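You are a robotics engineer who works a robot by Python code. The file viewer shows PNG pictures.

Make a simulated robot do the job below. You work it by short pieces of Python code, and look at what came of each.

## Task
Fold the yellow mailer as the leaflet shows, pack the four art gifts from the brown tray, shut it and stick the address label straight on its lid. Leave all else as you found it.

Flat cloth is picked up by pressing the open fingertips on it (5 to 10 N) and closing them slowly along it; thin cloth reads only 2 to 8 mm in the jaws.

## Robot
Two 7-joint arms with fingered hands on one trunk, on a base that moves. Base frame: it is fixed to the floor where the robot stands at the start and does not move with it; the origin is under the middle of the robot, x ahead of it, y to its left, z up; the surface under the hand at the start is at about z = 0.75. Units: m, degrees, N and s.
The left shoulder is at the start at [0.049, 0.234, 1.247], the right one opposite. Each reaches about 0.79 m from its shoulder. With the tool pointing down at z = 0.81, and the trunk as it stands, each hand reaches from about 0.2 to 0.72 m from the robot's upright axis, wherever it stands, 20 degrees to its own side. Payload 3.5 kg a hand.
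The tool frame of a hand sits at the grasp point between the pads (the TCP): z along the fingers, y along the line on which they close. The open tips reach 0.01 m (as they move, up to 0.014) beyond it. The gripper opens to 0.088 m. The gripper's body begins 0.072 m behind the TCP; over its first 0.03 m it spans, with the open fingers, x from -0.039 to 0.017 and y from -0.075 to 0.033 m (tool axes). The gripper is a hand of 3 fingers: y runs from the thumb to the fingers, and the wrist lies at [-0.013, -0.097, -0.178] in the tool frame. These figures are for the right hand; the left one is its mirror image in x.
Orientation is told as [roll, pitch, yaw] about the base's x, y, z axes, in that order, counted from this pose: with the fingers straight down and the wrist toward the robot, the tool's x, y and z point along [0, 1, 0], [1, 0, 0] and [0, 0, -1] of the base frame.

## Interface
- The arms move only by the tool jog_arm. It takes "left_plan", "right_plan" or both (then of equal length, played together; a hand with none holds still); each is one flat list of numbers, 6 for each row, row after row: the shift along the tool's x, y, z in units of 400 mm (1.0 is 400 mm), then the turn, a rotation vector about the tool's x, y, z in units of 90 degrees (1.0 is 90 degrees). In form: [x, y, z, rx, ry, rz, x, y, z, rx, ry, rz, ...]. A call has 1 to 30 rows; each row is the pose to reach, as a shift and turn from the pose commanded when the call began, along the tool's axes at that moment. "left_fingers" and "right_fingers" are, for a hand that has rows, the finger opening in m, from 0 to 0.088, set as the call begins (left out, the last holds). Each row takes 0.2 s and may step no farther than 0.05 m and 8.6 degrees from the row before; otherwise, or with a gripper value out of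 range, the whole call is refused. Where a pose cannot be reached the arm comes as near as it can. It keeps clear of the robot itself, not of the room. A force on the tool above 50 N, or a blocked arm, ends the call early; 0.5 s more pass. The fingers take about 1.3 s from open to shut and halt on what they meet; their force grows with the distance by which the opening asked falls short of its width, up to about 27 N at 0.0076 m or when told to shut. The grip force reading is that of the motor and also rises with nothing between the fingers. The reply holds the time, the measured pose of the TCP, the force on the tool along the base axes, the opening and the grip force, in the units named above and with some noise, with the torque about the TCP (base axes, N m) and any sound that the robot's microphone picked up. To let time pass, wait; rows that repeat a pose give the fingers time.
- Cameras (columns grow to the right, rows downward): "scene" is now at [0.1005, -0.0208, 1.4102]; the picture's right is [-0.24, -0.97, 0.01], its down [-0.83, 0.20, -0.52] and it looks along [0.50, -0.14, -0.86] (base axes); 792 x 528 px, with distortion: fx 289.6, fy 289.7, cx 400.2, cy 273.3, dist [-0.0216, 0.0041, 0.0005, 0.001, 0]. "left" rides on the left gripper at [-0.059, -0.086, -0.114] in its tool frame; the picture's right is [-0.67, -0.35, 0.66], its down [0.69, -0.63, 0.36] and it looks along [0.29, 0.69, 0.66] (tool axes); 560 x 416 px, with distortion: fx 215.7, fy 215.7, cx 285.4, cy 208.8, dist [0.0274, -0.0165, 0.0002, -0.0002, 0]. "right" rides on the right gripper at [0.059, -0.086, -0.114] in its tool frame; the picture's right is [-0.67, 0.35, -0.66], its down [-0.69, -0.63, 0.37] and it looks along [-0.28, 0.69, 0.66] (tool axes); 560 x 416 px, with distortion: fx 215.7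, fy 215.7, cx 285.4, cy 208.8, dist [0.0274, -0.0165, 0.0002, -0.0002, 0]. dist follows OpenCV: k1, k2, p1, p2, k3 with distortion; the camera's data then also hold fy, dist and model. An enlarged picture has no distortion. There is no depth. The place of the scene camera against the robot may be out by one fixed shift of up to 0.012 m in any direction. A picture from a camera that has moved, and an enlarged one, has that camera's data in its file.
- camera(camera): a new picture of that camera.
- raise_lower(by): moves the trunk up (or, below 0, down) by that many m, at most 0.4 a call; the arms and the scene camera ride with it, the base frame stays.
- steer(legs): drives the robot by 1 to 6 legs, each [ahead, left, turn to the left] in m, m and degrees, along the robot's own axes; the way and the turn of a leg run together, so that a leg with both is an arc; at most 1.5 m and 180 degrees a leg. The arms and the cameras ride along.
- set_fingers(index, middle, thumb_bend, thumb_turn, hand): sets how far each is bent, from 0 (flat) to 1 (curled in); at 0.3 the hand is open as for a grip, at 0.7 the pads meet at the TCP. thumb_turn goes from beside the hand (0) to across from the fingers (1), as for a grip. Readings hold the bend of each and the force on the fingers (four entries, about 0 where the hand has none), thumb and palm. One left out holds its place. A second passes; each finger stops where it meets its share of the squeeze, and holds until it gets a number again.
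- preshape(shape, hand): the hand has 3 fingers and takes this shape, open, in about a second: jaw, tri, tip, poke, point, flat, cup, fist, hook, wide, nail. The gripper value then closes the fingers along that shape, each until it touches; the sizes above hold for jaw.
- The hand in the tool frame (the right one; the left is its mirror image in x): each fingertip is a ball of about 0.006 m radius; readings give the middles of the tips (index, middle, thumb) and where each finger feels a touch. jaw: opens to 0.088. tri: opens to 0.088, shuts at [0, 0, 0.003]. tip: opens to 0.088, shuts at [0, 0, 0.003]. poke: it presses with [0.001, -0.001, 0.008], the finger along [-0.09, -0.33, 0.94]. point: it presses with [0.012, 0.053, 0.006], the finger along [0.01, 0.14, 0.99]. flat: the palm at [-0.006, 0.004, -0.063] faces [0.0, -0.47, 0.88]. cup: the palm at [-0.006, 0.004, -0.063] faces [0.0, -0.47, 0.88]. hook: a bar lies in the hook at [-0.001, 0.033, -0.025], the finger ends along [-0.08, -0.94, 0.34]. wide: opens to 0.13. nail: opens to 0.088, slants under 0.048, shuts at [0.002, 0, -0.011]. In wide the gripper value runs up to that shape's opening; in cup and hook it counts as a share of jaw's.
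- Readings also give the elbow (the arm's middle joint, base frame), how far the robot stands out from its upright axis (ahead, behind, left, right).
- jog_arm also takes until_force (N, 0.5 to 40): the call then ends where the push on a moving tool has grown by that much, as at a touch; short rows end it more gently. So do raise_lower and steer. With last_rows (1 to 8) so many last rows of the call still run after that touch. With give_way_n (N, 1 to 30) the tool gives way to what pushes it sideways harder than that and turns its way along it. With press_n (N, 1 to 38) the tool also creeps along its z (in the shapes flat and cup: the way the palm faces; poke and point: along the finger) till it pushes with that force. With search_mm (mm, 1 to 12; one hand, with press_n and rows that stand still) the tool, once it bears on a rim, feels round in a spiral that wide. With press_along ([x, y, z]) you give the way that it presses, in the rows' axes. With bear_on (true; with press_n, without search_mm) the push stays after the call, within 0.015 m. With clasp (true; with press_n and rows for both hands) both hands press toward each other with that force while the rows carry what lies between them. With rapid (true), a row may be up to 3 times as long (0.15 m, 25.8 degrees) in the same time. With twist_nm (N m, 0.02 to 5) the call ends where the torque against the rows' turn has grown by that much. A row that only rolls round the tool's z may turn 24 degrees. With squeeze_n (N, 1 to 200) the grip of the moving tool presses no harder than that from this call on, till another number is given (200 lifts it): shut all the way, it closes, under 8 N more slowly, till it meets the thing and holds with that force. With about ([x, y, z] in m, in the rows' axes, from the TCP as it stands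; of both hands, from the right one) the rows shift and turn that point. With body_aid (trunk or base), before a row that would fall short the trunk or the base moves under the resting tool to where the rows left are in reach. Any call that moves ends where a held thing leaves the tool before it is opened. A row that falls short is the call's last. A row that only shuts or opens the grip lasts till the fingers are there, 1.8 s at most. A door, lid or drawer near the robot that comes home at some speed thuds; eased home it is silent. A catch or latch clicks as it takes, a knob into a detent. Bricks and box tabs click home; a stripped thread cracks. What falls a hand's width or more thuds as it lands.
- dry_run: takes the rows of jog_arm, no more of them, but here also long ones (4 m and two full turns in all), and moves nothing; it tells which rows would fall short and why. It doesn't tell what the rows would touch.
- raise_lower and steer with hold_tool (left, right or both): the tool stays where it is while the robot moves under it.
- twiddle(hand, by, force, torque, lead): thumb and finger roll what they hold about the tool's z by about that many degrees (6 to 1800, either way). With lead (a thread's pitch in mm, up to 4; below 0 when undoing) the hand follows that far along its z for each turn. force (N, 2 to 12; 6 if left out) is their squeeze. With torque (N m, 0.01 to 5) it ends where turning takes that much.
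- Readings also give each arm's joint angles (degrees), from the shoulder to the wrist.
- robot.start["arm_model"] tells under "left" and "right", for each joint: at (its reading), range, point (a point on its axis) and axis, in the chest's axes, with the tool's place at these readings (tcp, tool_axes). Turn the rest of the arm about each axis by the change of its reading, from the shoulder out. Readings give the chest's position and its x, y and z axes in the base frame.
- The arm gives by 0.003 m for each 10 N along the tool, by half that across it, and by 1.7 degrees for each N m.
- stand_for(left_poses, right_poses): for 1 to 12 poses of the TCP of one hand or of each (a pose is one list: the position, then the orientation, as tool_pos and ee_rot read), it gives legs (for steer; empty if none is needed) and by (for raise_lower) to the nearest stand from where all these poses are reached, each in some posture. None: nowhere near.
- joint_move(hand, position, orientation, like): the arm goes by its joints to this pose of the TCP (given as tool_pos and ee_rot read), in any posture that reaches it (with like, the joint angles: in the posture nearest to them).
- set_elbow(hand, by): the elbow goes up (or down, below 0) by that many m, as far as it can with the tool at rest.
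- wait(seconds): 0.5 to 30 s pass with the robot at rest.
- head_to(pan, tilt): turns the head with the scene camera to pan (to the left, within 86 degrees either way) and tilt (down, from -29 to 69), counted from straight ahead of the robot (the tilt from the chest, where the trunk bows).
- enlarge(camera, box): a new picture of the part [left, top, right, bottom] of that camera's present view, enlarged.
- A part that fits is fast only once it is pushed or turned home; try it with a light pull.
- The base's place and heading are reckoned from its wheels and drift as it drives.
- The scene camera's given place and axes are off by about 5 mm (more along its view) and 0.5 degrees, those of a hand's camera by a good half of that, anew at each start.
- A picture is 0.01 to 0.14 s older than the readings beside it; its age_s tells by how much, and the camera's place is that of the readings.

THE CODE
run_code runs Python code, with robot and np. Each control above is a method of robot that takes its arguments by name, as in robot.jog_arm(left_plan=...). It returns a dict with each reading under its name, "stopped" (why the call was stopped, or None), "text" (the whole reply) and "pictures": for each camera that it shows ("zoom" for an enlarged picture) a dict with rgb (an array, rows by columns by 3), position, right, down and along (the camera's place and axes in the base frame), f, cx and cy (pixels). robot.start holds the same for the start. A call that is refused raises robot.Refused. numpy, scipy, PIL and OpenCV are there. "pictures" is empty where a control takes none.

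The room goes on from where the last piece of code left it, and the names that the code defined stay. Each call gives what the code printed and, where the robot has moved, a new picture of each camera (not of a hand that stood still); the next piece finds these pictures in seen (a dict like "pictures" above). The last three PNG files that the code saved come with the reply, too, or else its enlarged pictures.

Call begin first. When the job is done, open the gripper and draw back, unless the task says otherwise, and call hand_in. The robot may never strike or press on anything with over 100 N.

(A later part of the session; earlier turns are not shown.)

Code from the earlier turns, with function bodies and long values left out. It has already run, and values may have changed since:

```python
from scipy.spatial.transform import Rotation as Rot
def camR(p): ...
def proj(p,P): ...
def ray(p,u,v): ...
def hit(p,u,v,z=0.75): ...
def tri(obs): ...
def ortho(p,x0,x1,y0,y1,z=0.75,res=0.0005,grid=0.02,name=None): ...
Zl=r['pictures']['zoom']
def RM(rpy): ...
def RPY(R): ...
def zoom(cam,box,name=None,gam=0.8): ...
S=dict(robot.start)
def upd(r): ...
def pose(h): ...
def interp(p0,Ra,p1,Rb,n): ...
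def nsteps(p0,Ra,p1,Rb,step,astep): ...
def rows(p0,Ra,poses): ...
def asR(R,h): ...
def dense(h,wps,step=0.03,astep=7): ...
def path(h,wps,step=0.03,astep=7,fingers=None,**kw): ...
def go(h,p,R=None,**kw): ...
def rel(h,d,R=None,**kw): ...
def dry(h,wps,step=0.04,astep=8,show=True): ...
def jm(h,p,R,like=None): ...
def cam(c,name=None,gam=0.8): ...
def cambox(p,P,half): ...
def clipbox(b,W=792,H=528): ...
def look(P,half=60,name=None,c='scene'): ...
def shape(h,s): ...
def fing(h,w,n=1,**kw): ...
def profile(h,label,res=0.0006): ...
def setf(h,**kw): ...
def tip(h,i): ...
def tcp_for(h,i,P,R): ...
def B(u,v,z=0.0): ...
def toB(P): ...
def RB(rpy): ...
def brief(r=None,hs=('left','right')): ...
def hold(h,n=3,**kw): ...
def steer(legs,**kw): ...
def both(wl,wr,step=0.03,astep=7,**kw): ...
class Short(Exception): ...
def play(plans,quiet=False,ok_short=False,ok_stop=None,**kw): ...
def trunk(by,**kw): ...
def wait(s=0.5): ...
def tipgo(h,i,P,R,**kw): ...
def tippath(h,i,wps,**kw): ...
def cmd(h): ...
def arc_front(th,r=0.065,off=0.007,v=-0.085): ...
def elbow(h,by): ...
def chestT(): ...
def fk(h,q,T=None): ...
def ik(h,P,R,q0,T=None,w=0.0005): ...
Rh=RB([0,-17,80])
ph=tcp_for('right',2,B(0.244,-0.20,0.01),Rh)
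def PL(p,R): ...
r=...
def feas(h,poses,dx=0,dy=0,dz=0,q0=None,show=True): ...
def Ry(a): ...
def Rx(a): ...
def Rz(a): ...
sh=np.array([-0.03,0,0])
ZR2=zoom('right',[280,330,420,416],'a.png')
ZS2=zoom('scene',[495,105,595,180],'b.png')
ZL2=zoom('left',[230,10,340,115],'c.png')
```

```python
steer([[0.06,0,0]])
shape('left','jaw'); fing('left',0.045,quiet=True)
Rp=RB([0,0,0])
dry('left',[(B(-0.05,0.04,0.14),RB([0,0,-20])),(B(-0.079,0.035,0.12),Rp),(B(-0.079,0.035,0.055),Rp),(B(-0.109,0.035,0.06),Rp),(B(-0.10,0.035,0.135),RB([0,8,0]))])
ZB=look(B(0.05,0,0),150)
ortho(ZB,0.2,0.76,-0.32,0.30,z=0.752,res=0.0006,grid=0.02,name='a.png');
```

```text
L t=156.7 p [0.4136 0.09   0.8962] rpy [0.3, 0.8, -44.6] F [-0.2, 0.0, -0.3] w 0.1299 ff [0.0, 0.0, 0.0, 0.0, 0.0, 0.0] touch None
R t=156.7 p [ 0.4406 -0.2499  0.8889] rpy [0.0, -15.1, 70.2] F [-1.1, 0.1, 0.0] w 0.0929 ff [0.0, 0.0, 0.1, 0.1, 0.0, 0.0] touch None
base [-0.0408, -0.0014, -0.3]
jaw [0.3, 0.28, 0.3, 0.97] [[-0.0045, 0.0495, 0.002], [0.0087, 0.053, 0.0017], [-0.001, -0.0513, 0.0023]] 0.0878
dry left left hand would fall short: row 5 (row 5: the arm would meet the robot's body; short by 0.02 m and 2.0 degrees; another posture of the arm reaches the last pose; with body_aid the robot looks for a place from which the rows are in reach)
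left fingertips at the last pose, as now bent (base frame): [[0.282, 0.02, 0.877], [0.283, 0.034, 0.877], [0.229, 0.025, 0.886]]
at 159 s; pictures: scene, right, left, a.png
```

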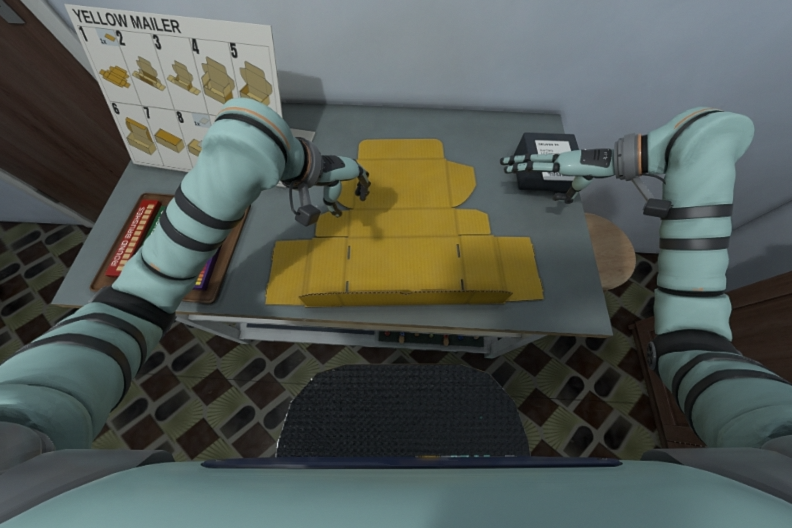

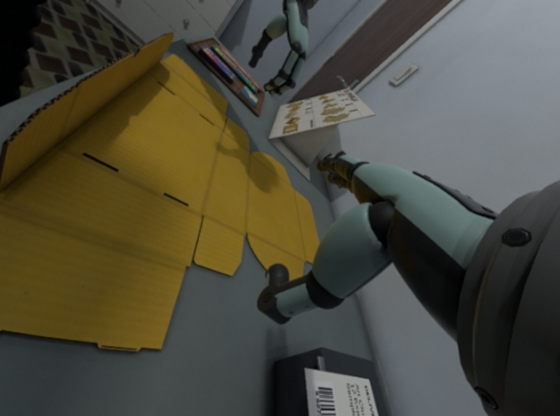

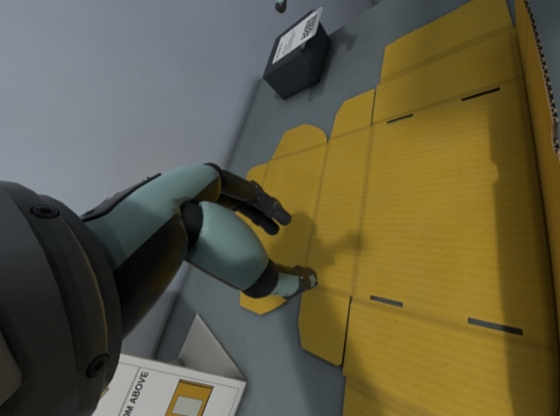

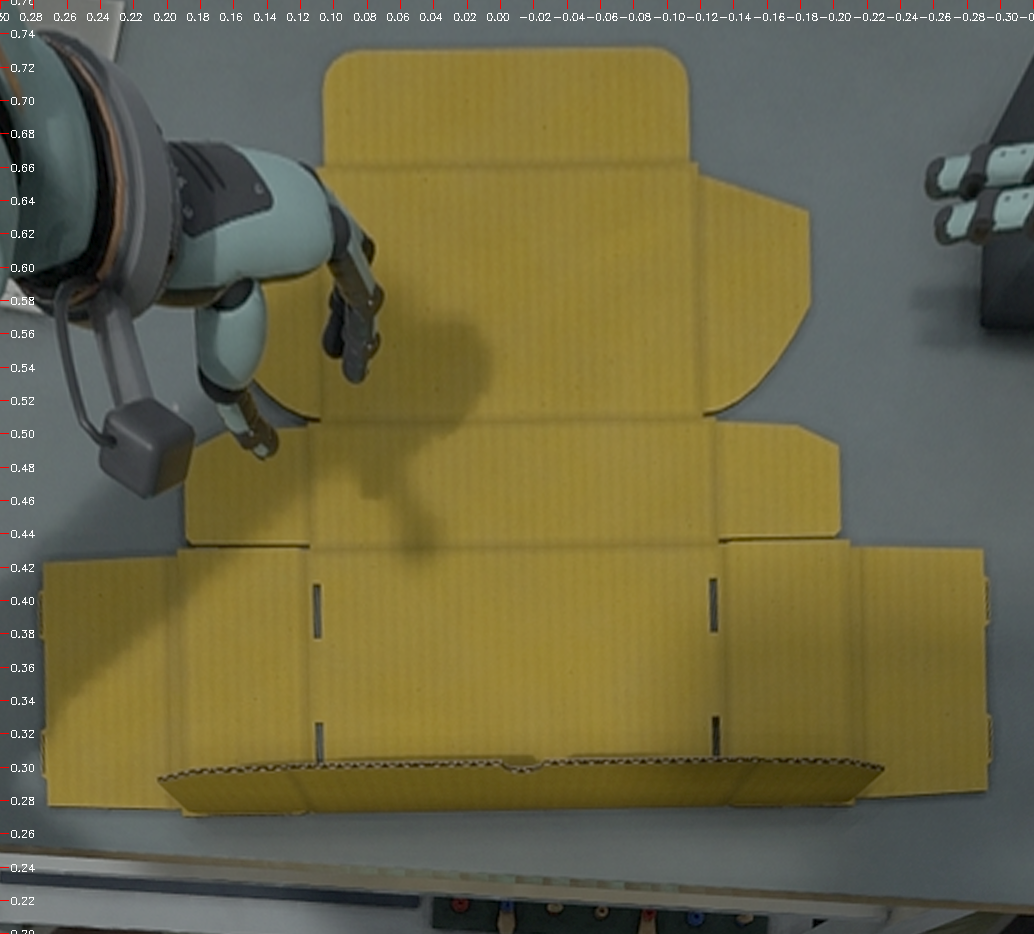

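```python
BC=np.array([0.354,-0.0095,0.75]); BY=1.0
Rp=RB([0,0,0])
path('left',[(B(-0.02,0.06,0.14),RB([0,0,-20]))])
elbow('left',0.12)
dry('left',[(B(-0.079,0.035,0.12),Rp),(B(-0.079,0.035,0.055),Rp),(B(-0.109,0.035,0.06),Rp),(B(-0.10,0.035,0.135),RB([0,8,0]))])
```

```text
L t=160.5 p [0.3334 0.05   0.8908] rpy [-0.1, -0.1, -19.0] F [0.5, 0.4, -0.1] w 0.0441 ff [0.0, 0.0, 0.1, 0.1, 0.1, 0.0] touch None
L t=161.6 p [0.3332 0.0503 0.8906] rpy [0.1, -0.1, -19.1] F [-0.5, -0.4, 0.7] w 0.0441 ff [0.1, 0.1, 0.1, 0.0, 0.1, 0.0] touch None
[58.9, 41.7, -62.3, 138.1, 69.9, -118.6, 114.7] [0.2705, 0.3743, 1.0118]
dry left left hand would fall short: row 4 (row 4: the arm would meet the robot's body; short by 0.021 m and 2.0 degrees; another posture of the arm reaches the last pose; with body_aid the robot looks for a place from which the rows are in reach)
left fingertips at the last pose, as now bent (base frame): [[0.282, 0.019, 0.878], [0.282, 0.033, 0.877], [0.225, 0.023, 0.886]]
at 162 s; pictures: scene, left
```

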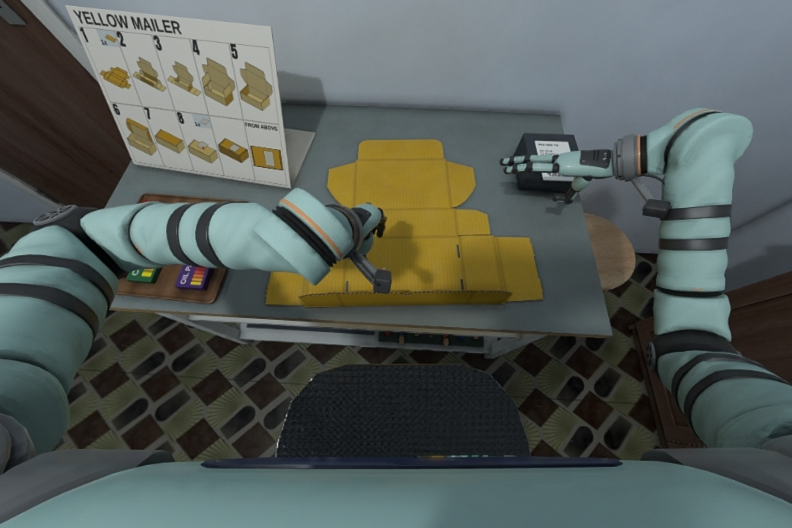

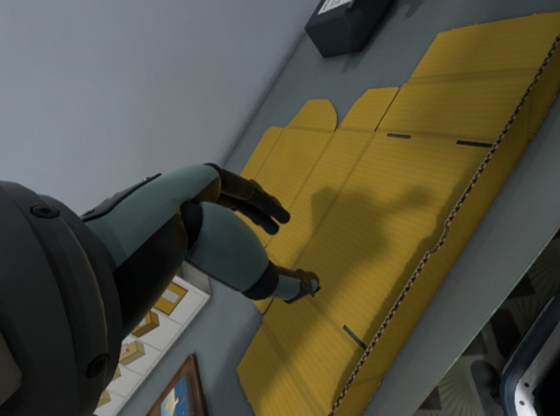

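```python
for u,z,pt in ((-0.09,0.135,14),(-0.095,0.12,12),(-0.10,0.125,16)):
    dry('left',[(B(-0.079,0.035,0.12),Rp),(B(-0.079,0.035,0.055),Rp),(B(-0.109,0.035,0.06),Rp),(B(u,0.035,z),RB([0,pt,0]))])
Rh=RB([0,-17,75])
dry('right',[(tcp_for('right',2,B(0.214,-0.205,0.06),Rh),Rh),(tcp_for('right',2,B(0.214,-0.205,0.01),Rh),Rh),(tcp_for('right',2,B(0.214,-0.17,0.01),Rh),Rh)])
```

```text
dry left left hand would fall short: row 4 (row 4: the arm would meet the robot's body; short by 0.032 m and 6.0 degrees; another posture of the arm reaches the last pose; with body_aid the robot looks for a place from which the rows are in reach)
left fingertips at the last pose, as now bent (base frame): [[0.291, 0.019, 0.875], [0.291, 0.033, 0.874], [0.235, 0.023, 0.889]]
dry left left hand would fall short: row 4 (row 4: the arm would meet the robot's body; short by 0.018 m and 3.0 degrees; another posture of the arm reaches the last pose; with body_aid the robot looks for a place from which the rows are in reach)
left fingertips at the last pose, as now bent (base frame): [[0.287, 0.019, 0.861], [0.286, 0.033, 0.86], [0.23, 0.023, 0.873]]
dry left left hand would fall short: row 4 (row 4: the arm would meet the robot's body; short by 0.026 m and 6.0 degrees; another posture of the arm reaches the last pose; with body_aid the robot looks for a place from which the rows are in reach)
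left fingertips at the last pose, as now bent (base frame): [[0.281, 0.019, 0.864], [0.28, 0.033, 0.863], [0.225, 0.023, 0.88]]
dry right every row is in reach
right fingertips at the last pose, as now bent (base frame): [[0.586, -0.077, 0.802], [0.607, -0.071, 0.8], [0.571, -0.175, 0.761]]
at 162 s; pictures: scene
```

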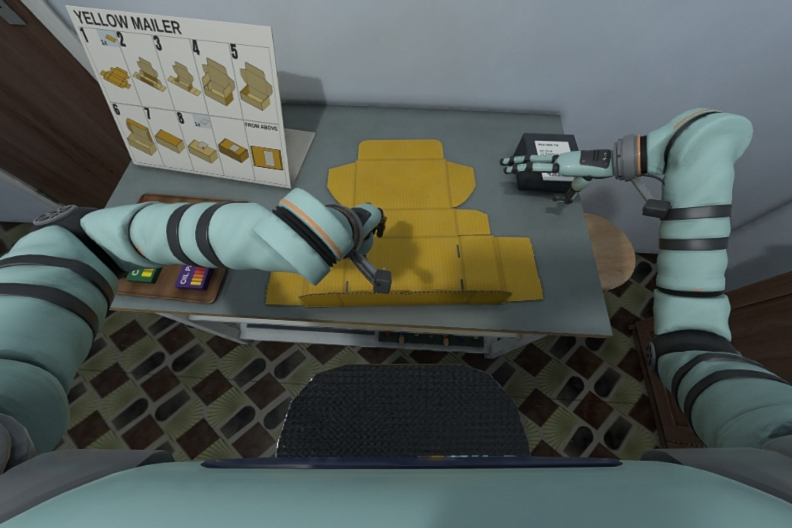

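```python
for v,roll,u,z,pt in ((0.035,0,-0.10,0.135,0),(0.035,-15,-0.10,0.135,0),(0.035,-15,-0.10,0.135,8),(0.035,15,-0.10,0.135,0),(-0.03,-15,-0.10,0.135,5)):
    Rp=RB([roll,0,0]); print(v,roll,u,z,pt)
    dry('left',[(B(-0.079,v,0.12),Rp),(B(-0.079,v,0.055),Rp),(B(-0.109,v,0.06),Rp),(B(u,v,z),RB([roll,pt,0]))])
```

```text
0.035 0 -0.1 0.135 0
dry left every row is in reach
left fingertips at the last pose, as now bent (base frame): [[0.283, 0.019, 0.882], [0.283, 0.033, 0.881], [0.225, 0.023, 0.882]]
0.035 -15 -0.1 0.135 0
dry left left hand would fall short: row 4 (row 4: joint 4 at its end (1 is at the shoulder); short by 0.035 m and 0.0 degrees; the last pose is in reach with the trunk moved by 0.05 m; with body_aid the robot looks for a place from which the rows are in reach)
left fingertips at the last pose, as now bent (base frame): [[0.283, 0.018, 0.883], [0.283, 0.032, 0.878], [0.225, 0.022, 0.882]]
0.035 -15 -0.1 0.135 8
dry left every row is in reach
left fingertips at the last pose, as now bent (base frame): [[0.282, 0.018, 0.879], [0.281, 0.031, 0.874], [0.225, 0.022, 0.886]]
0.035 15 -0.1 0.135 0
dry left left hand would fall short: row 2, 3, 4 (row 2: the arm would meet the robot's body; short by 0.052 m and 0.0 degrees; the last pose is in reach with the trunk moved by -0.05 m; with body_aid the robot looks for a place from which the rows are in reach)
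left fingertips at the last pose, as now bent (base frame): [[0.283, 0.02, 0.88], [0.283, 0.034, 0.883], [0.225, 0.024, 0.882]]
-0.03 -15 -0.1 0.135 5
dry left every row is in reach
left fingertips at the last pose, as now bent (base frame): [[0.284, -0.047, 0.881], [0.283, -0.034, 0.876], [0.226, -0.043, 0.884]]
at 162 s; pictures: scene
```

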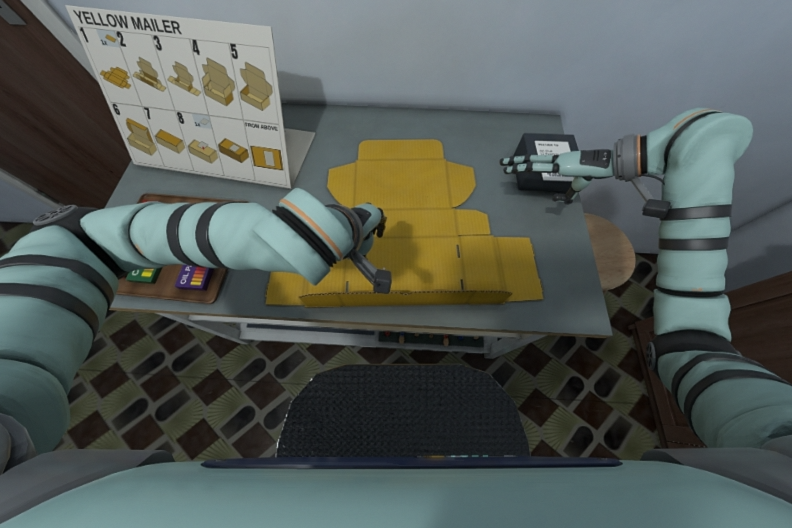

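```python
Rp=RB([-12,0,0])
dry('left',[(B(-0.079,-0.003,0.12),Rp),(B(-0.079,-0.003,0.05),Rp),(B(-0.109,-0.003,0.055),Rp),(B(-0.10,-0.003,0.135),RB([-12,5,0]))])
path('left',[(B(-0.079,-0.003,0.12),Rp),(B(-0.079,-0.003,0.10),Rp)],quiet=True)
go('left',B(-0.079,-0.003,0.05),Rp,step=0.012)
zoom('left',[200,150,420,330],'a.png',0.6)
fing('left',0.0,squeeze_n=15)
print(S['left_fingertips'])
zoom('left',[200,150,420,330],'b.png',0.6);
```

```text
dry left every row is in reach
left fingertips at the last pose, as now bent (base frame): [[0.283, -0.02, 0.88], [0.283, -0.006, 0.876], [0.225, -0.016, 0.884]]
L t=164.4 p [ 0.2743 -0.0153  0.8004] rpy [-12.0, 0.0, 1.0] F [0.1, -0.4, 0.0] w 0.0441 ff [0.0, 0.0, 0.0, 0.1, 0.0, 0.0] touch None
L t=166.6 p [ 0.2745 -0.0158  0.8   ] rpy [-12.0, 0.0, 1.0] F [-0.1, 0.2, 0.2] w 0.0001 ff [12.5, 3.5, 0.0, 0.0, 16.1, 0.0] touch [[-0.0081, -0.0016, 0.0028], [0.0087, -0.0025, 0.0027], [-0.0016, -0.0056, 0.0021]]
[[-0.0088, 0.001, 0.0036], [0.0091, 0.0019, 0.0034], [-0.001, -0.0087, 0.003]]
at 167 s; pictures: scene, left, a.png, b.png
```

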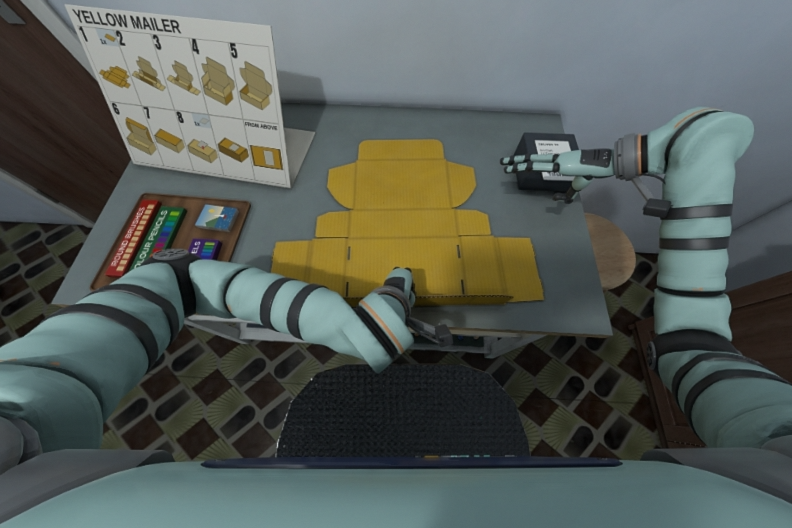

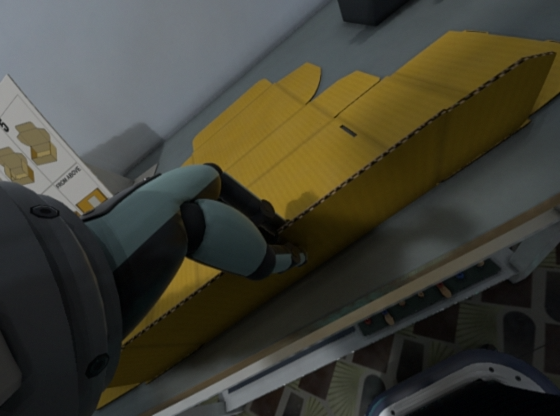

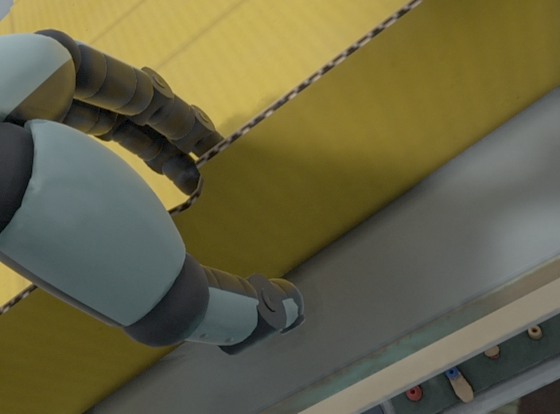

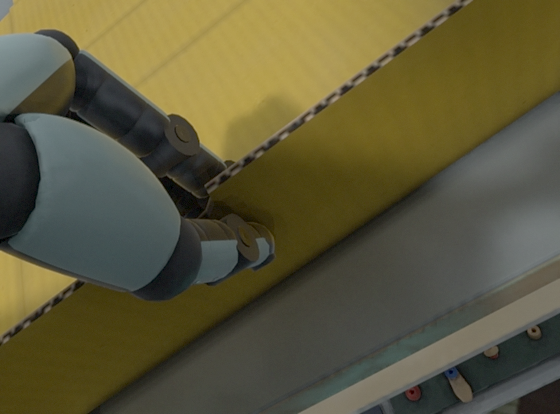

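```python
path('left',[(B(-0.109,-0.003,0.055),Rp),(B(-0.10,-0.003,0.135),RB([-12,5,0]))],step=0.01)
ZW=look(B(0.2,-0.15,0.02),50,'a.png')
PR=cam('right'); ZW2=look(B(0.2,-0.15,0.02),70,'b.png','right')
```

```text
L t=170.2 p [ 0.2551 -0.0138  0.8837] rpy [-12.3, 5.1, 0.9] F [0.1, -0.2, 0.1] w 0.0001 ff [9.7, 5.3, 0.1, 0.1, 14.8, 0.0] touch [[-0.0041, -0.0017, 0.0028], [0.0105, -0.0013, 0.003], [-0.0007, -0.0036, 0.0032]]
at 170 s; pictures: scene, left, a.png, b.png
```

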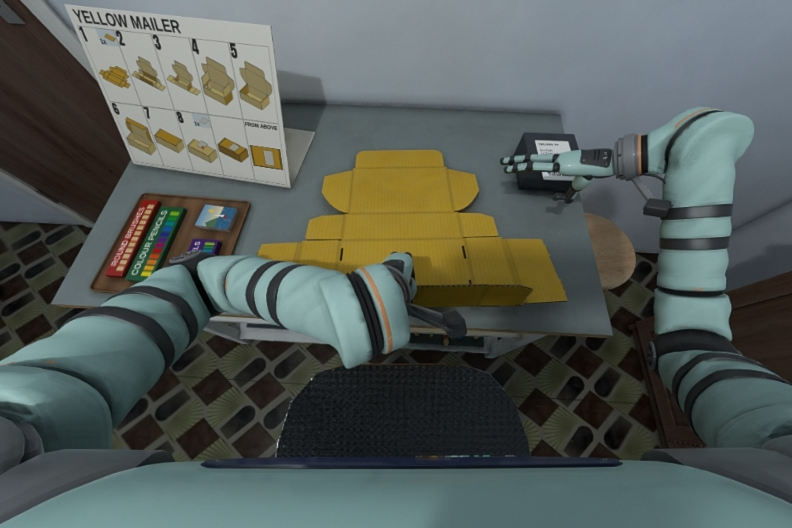

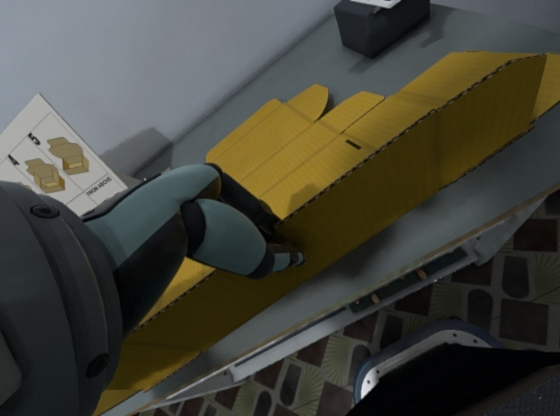

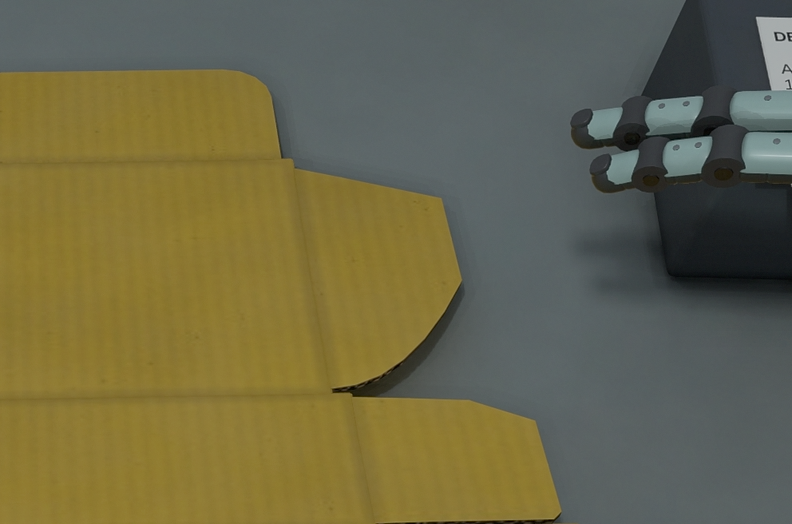

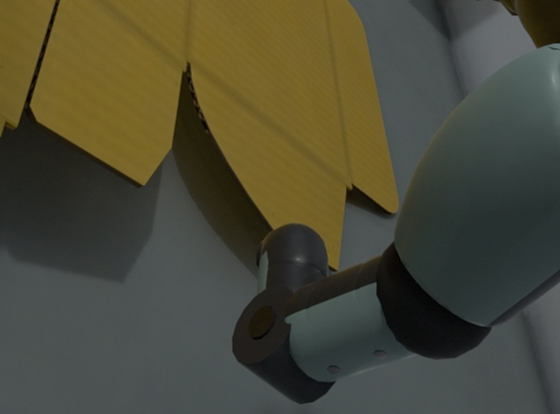

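```python
for k,a,b in (('wing far',(442,198),(337,270)),('lid far corner',(293,160),(350,186)),('lid near corner',(332,391),(189,64)),('ear far',(537,420),(143,185))):
    X,e=tri([(ZW,*a),(ZW2,*b)]); print(k,X,toB(X),e)
for z in (0.765,0.775,0.785): print('wing near',z,toB(hit(ZW,462,281,z)))
ZW3=look(B(0.2,-0.15,0.02),45,'a.png','left')
```

```text
wing far [ 0.5916 -0.1816  0.7736] [ 0.2345 -0.1762  0.0236] [0.0013756939369086747, 0.0013756939369088093]
lid far corner [ 0.619  -0.1158  0.7684] [ 0.2631 -0.1109  0.0184] [0.0010797858879086119, 0.0010797858879087949]
lid near corner [ 0.4753 -0.1192  0.7897] [ 0.1194 -0.1118  0.0397] [0.002362583083177311, 0.0023625830831772066]
ear far [ 0.4551 -0.1999  0.7972] [ 0.0978 -0.1921  0.0472] [0.0021453865116641555, 0.002145386511663871]
wing near 0.765 [ 0.1924 -0.1818  0.015 ]
wing near 0.775 [ 0.1842 -0.1782  0.025 ]
wing near 0.785 [ 0.1761 -0.1746  0.035 ]
at 170 s; pictures: a.png
```

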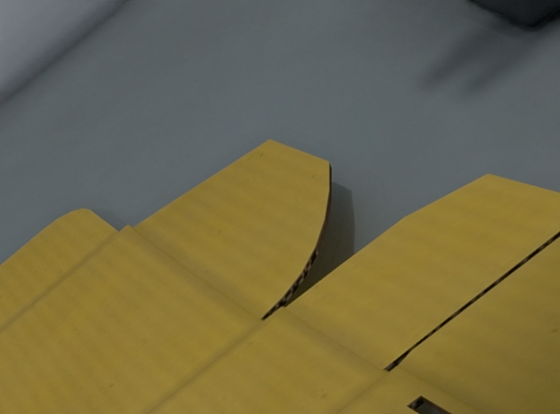

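```python
Rh=RB([0,-17,82])
dry('right',[(tcp_for('right',2,B(0.2,-0.205,0.09),Rh),Rh),(tcp_for('right',2,B(0.2,-0.205,0.01),Rh),Rh),(tcp_for('right',2,B(0.2,-0.168,0.01),Rh),Rh)])
tippath('right',2,[(B(0.17,-0.22,0.13),Rh),(B(0.2,-0.202,0.06),Rh)],quiet=True)
tipgo('right',2,B(0.2,-0.202,0.011),Rh,step=0.01)
print(toB(tip('right',2)))
zoom('right',[150,150,390,350],'a.png',0.6)
look(B(0.2,-0.17,0.02),45,'b.png','left');
```

```text
dry right every row is in reach
right fingertips at the last pose, as now bent (base frame): [[0.56, -0.073, 0.802], [0.58, -0.066, 0.8], [0.557, -0.173, 0.761]]
R t=174.5 p [ 0.5618 -0.1793  0.7569] rpy [0.1, -16.8, 83.4] F [0.2, 0.1, 0.3] w 0.0929 ff [0.0, 0.0, 0.0, 0.0, 0.0, 0.1] touch None
[ 0.2005 -0.202   0.0101]
at 175 s; pictures: scene, right, a.png, b.png
```

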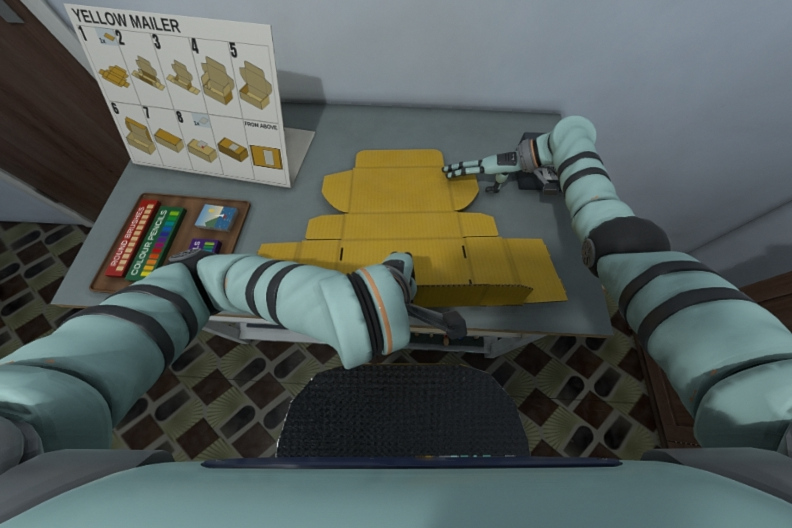

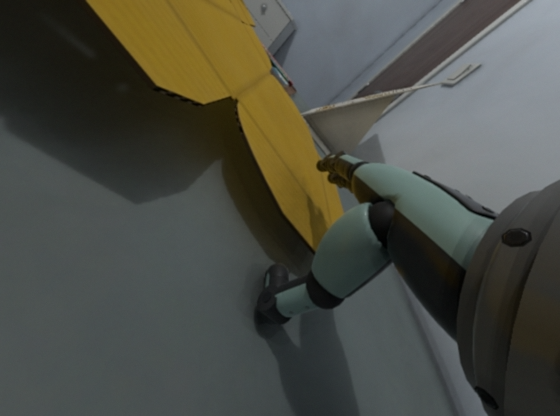

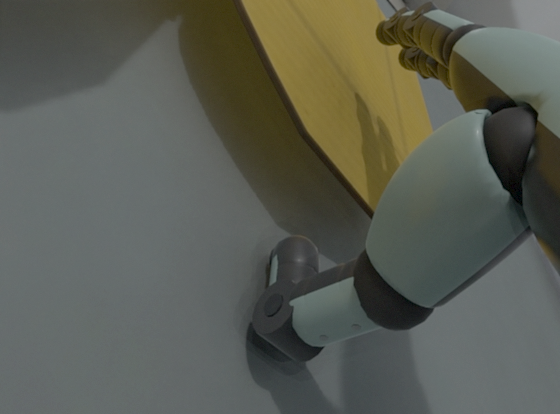

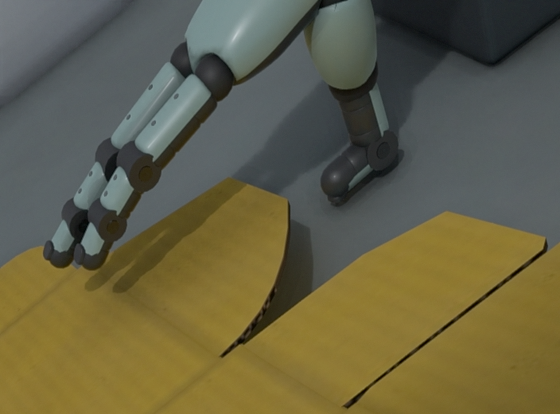

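```python
tipgo('right',2,B(0.203,-0.166,0.011),Rh,step=0.006)
print(toB(tip('right',2)))
zoom('right',[150,150,390,350],'a.png',0.6)
path('left',[(B(-0.105,-0.003,0.07),Rp),(B(-0.106,-0.003,0.053),Rp)],step=0.01)
brief()
look(B(0.2,-0.17,0.02),45,'b.png','right');
```

```text
R t=176.3 p [ 0.5639 -0.1433  0.7584] rpy [0.1, -17.3, 82.6] F [0.4, 0.5, -0.2] w 0.0929 ff [0.1, 0.0, 0.0, 0.0, 0.1, 0.0] touch None
[ 0.2028 -0.166   0.0113]
L t=179.1 p [ 0.2476 -0.0142  0.8044] rpy [-11.8, 0.3, 0.9] F [-0.2, 0.5, -0.3] w 0.0001 ff [10.4, 5.2, 0.0, 0.0, 15.6, 0.0] touch [[-0.0041, 0.0004, 0.0035], [0.0089, 0.0007, 0.0043], [0.0001, -0.0029, 0.0023]]
L t=179.1 p [ 0.2476 -0.0142  0.8044] rpy [-11.8, 0.3, 0.9] F [-0.2, 0.5, -0.3] w 0.0001 ff [10.4, 5.2, 0.0, 0.0, 15.6, 0.0] touch 
R t=179.1 p [ 0.5638 -0.1436  0.758 ] rpy [0.1, -17.3, 82.6] F [0.0, -0.5, -0.3] w 0.0929 ff [0.0, 0.1, 0.0, 0.0, 0.5, 0.0] touch
at 179 s; pictures: scene, right, left, a.png, b.png
```

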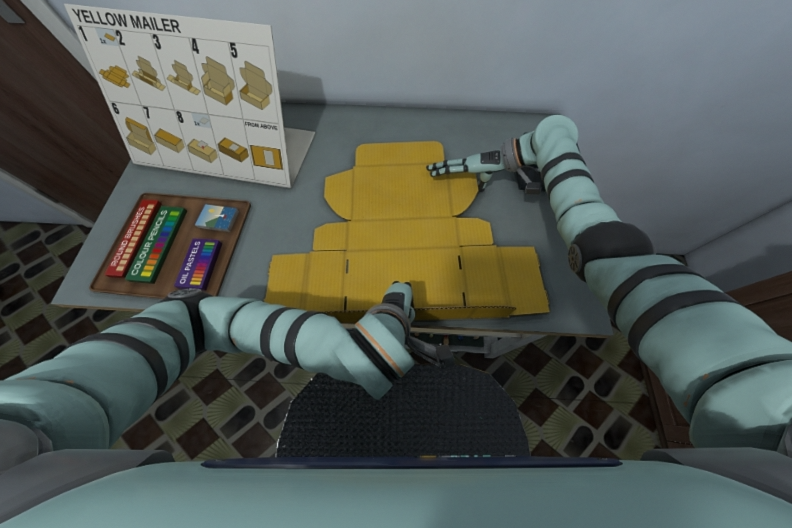

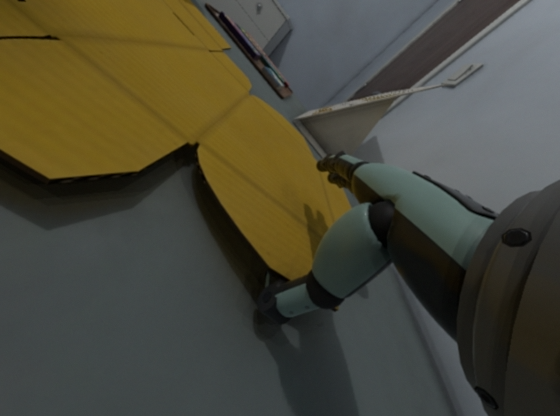

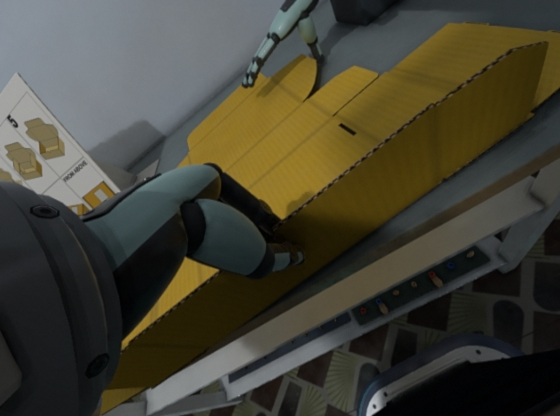

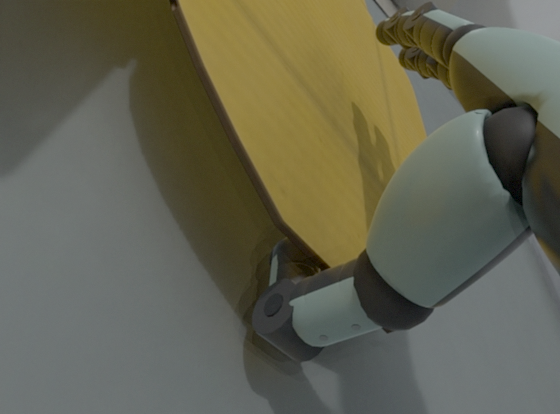

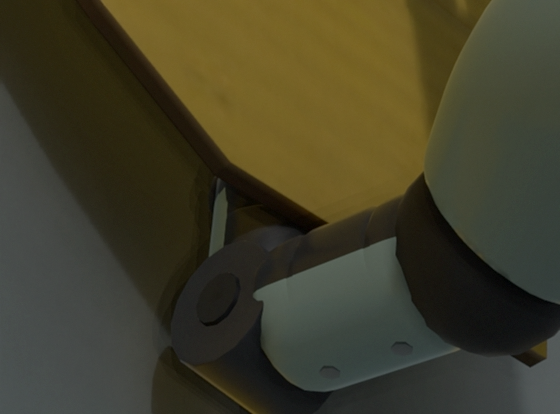

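```python
rel('left',[0,0,-0.003],step=0.002,quiet=True)
fing('left',0.04,quiet=True)
path('left',[(B(-0.106,0.0,0.11),Rp),(B(-0.06,0.04,0.125),RB([0,0,-30])),(B(-0.03,0.12,0.13),RB([0,0,-90]))])
shape('left','wide')
ZB=look(B(0.03,0,0),150)
ortho(ZB,0.2,0.76,-0.32,0.30,z=0.752,res=0.0006,grid=0.02,name='a.png');
```

```text
L t=185.0 p [0.3218 0.109  0.8798] rpy [0.2, -0.3, -88.9] F [0.0, -0.1, 0.4] w 0.0388 ff [0.0, 0.1, 0.0, 0.0, 0.1, 0.1] touch None
wide [0.13, 0.17, 0.0, 1.0] [[-0.0057, 0.07, -0.012], [0.0094, 0.0676, -0.0102], [0.0003, -0.0702, -0.0108]] 0.1283
at 186 s; pictures: scene, left, a.png
```

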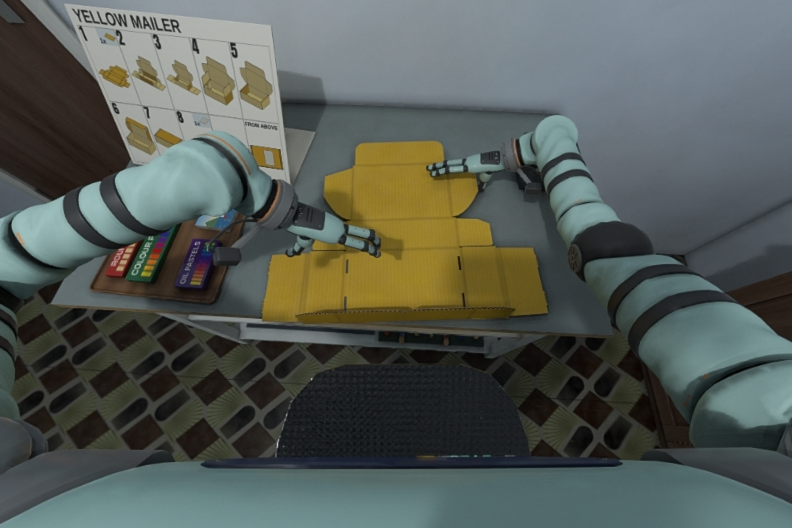

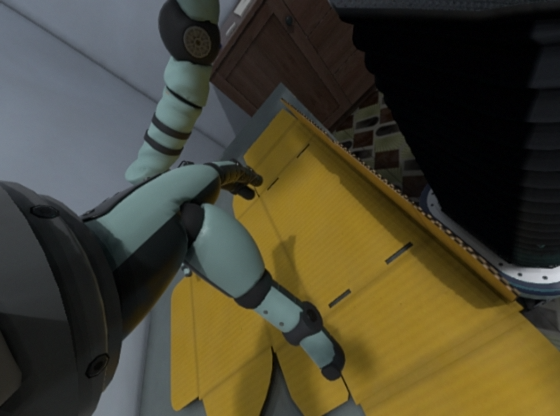

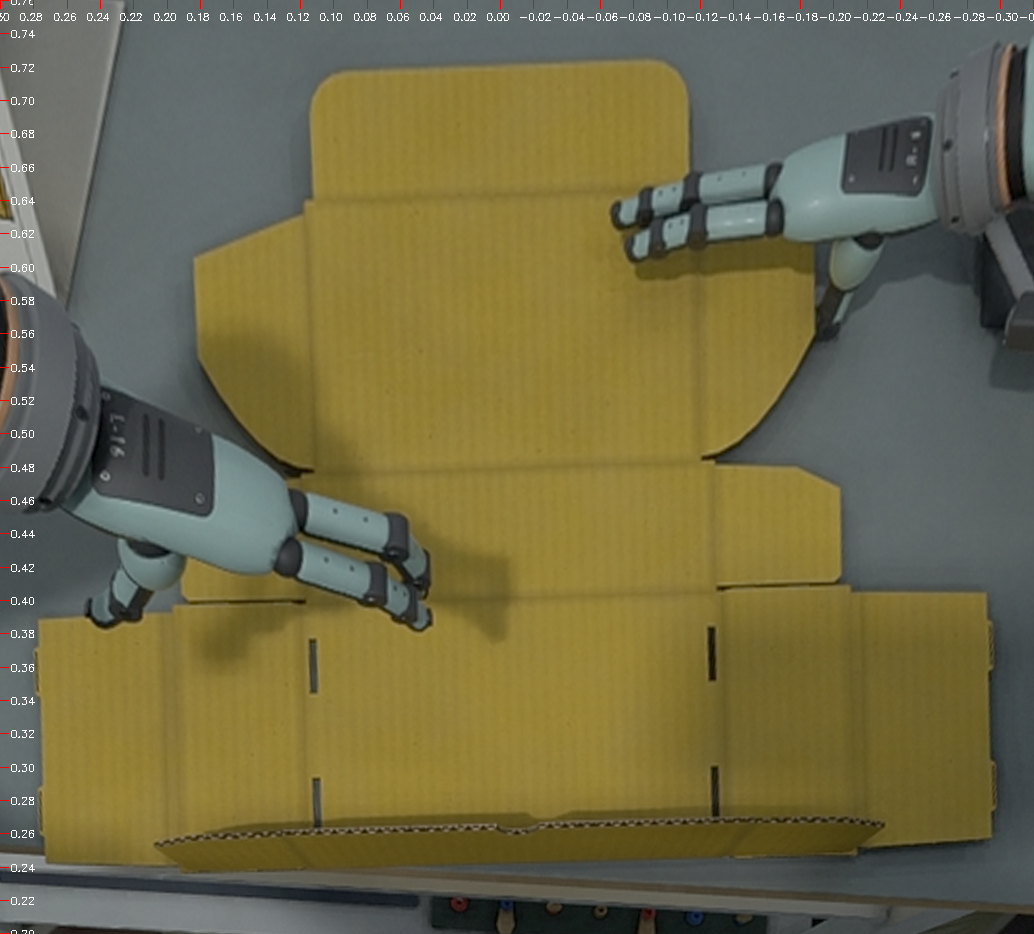

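```python
BC=np.array([0.3225,-0.008,0.75]); BY=1.6
Rl=RB([0,-0.5,-90])
path('left',[(tcp_for('left',2,B(0.0,0.108,0.11),Rl),Rl),(tcp_for('left',2,B(0.0,0.108,0.03),Rl),Rl)],step=0.025,quiet=True)
go('left',tcp_for('left',2,B(0.0,0.108,0.012),Rl),Rl,step=0.006,quiet=True)
hold('left',8,press_n=14,bear_on=True)
t0=toB(tip('right',2)); print(t0)
Rh0=RB([0,-17,82])
def Rv(a): return Rz(BY)@Ry(a)@Rz(-BY)
def arc_lid(th,r=0.153,v=None):
    t=np.radians(th); v=t0[1] if v is None else v
    return B(0.079+r*np.cos(t),v,0.001+r*np.sin(t)), Rv(-min(th*0.6,70))@Rh0
for a in ((8,12,16),(20,25,30),(35,40,45)):
    tippath('right',2,[arc_lid(t,v=t0[1]+0.001) for t in a],step=0.008)
    print('   tip',toB(tip('right',2)),'L',S['left_tool_pos'],S['left_force'])
look(tip('right',2),60,'a.png','right'); look(B(0.15,-0.05,0.08),110,'b.png');
```

```text
L t=190.9 p [0.3231 0.0291 0.745 ] rpy [0.2, -1.0, -88.3] F [0.0, 4.2, 15.2] w 0.1296 ff [0.1, 8.2, 0.2, 0.0, 6.3, 0.0] touch [None, [0.0086, 0.0757, -0.0066], [-0.0001, -0.0713, -0.0091]]
[ 0.2326 -0.169   0.0119]
R t=192.5 p [ 0.5585 -0.1413  0.7892] rpy [-10.1, -17.9, 86.5] F [0.5, 1.2, -1.7] w 0.0932 ff [0.1, 0.0, 0.0, 0.1, 1.4, 0.1] touch [None, None, [0.001, -0.0253, -0.0157]]
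   tip [ 0.2277 -0.1683  0.0416] L [0.3231, 0.0288, 0.7451] [-0.5, 2.7, 14.8]
R t=194.0 p [ 0.5411 -0.1421  0.8271] rpy [-19.1, -18.6, 89.9] F [0.7, 0.5, -1.5] w 0.0932 ff [0.1, 0.1, 0.0, 0.0, 1.8, 0.1] touch [None, None, [0.0007, -0.0236, -0.0146]]
   tip [ 0.2102 -0.1686  0.0787] L [0.3229, 0.0276, 0.7456] [0.2, 0.6, 13.5]
R t=195.7 p [ 0.5177 -0.1412  0.8585] rpy [-28.2, -18.6, 92.1] F [-0.1, 0.9, -2.2] w 0.0938 ff [0.1, 0.1, 0.1, 0.0, 2.2, 0.0] touch [None, None, [0.0019, -0.0243, -0.0139]]
   tip [ 0.1863 -0.167   0.1095] L [0.3232, 0.0276, 0.746] [0.8, 1.3, 14.1]
at 196 s; pictures: scene, right, left, a.png, b.png
```

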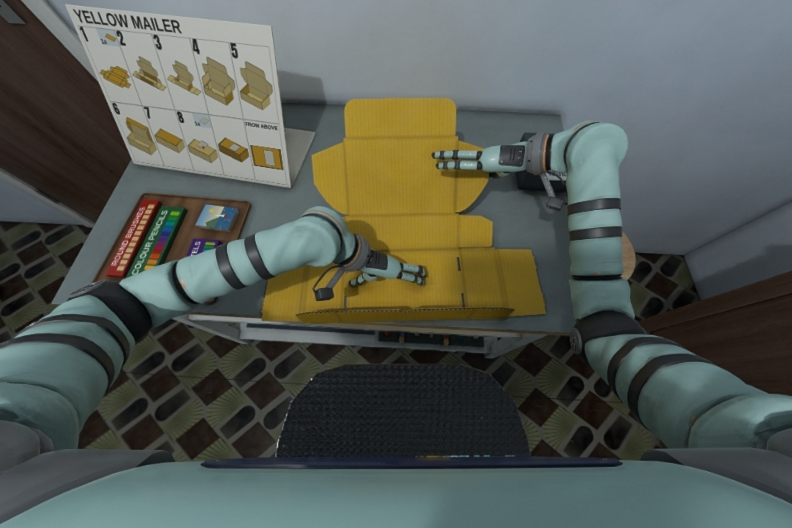

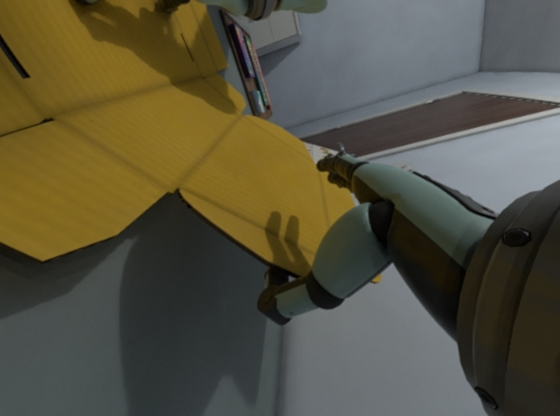

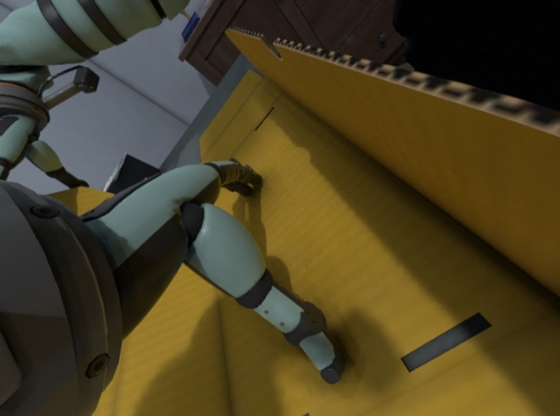

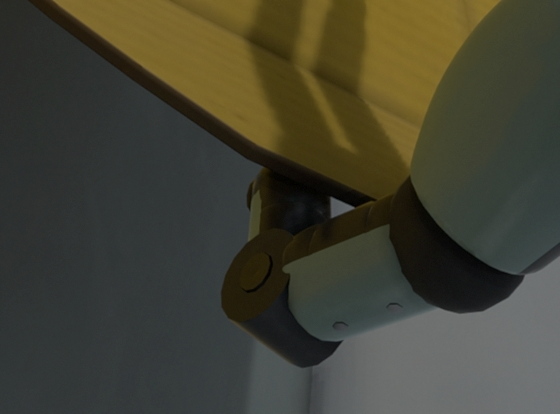

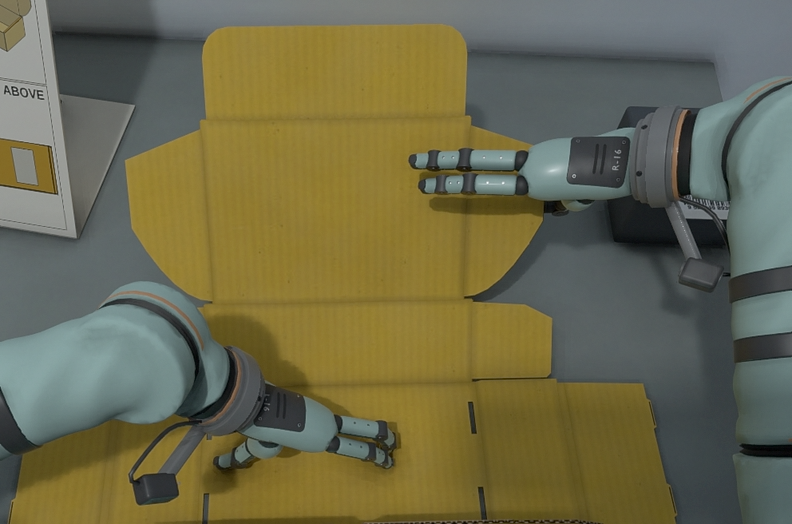

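```python
for a,dv in (((47,50,55),0.006),((60,65,70),0.008),((74,78),0.008)):
    tippath('right',2,[arc_lid(t,v=t0[1]+dv) for t in a],step=0.008)
    print('   tip',toB(tip('right',2)),'L',S['left_tool_pos'],S['left_force'])
look(tip('right',2),60,'a.png','right'); look(B(0.08,-0.02,0.12),130,'b.png');
```

```text
R t=197.1 p [ 0.4967 -0.1385  0.8764] rpy [-34.6, -18.9, 94.3] F [0.7, -0.8, -0.6] w 0.0941 ff [0.0, 0.0, 0.1, 0.1, 1.9, 0.0] touch [None, None, [0.0021, -0.0242, -0.0146]]
   tip [ 0.1658 -0.1647  0.1256] L [0.3229, 0.0272, 0.7458] [1.3, 0.1, 13.3]
R t=198.6 p [ 0.4623 -0.1363  0.8961] rpy [-44.0, -17.7, 97.4] F [1.4, -0.8, -0.8] w 0.0941 ff [0.0, 0.0, 0.1, 0.1, 2.1, 0.0] touch [None, None, [0.0016, -0.0237, -0.0128]]
   tip [ 0.1317 -0.1615  0.1448] L [0.3229, 0.0271, 0.7458] [-0.1, 0.3, 13.0]
R t=199.6 p [ 0.4414 -0.1364  0.9029] rpy [-49.2, -17.3, 99.1] F [1.5, -1.2, -0.9] w 0.0941 ff [0.0, 0.0, 0.0, 0.0, 1.8, 0.1] touch [None, None, [0.0019, -0.0226, -0.0122]]
   tip [ 0.111  -0.1611  0.1512] L [0.3228, 0.0271, 0.7458] [0.7, -0.5, 13.2]
at 200 s; pictures: scene, right, a.png, b.png
```

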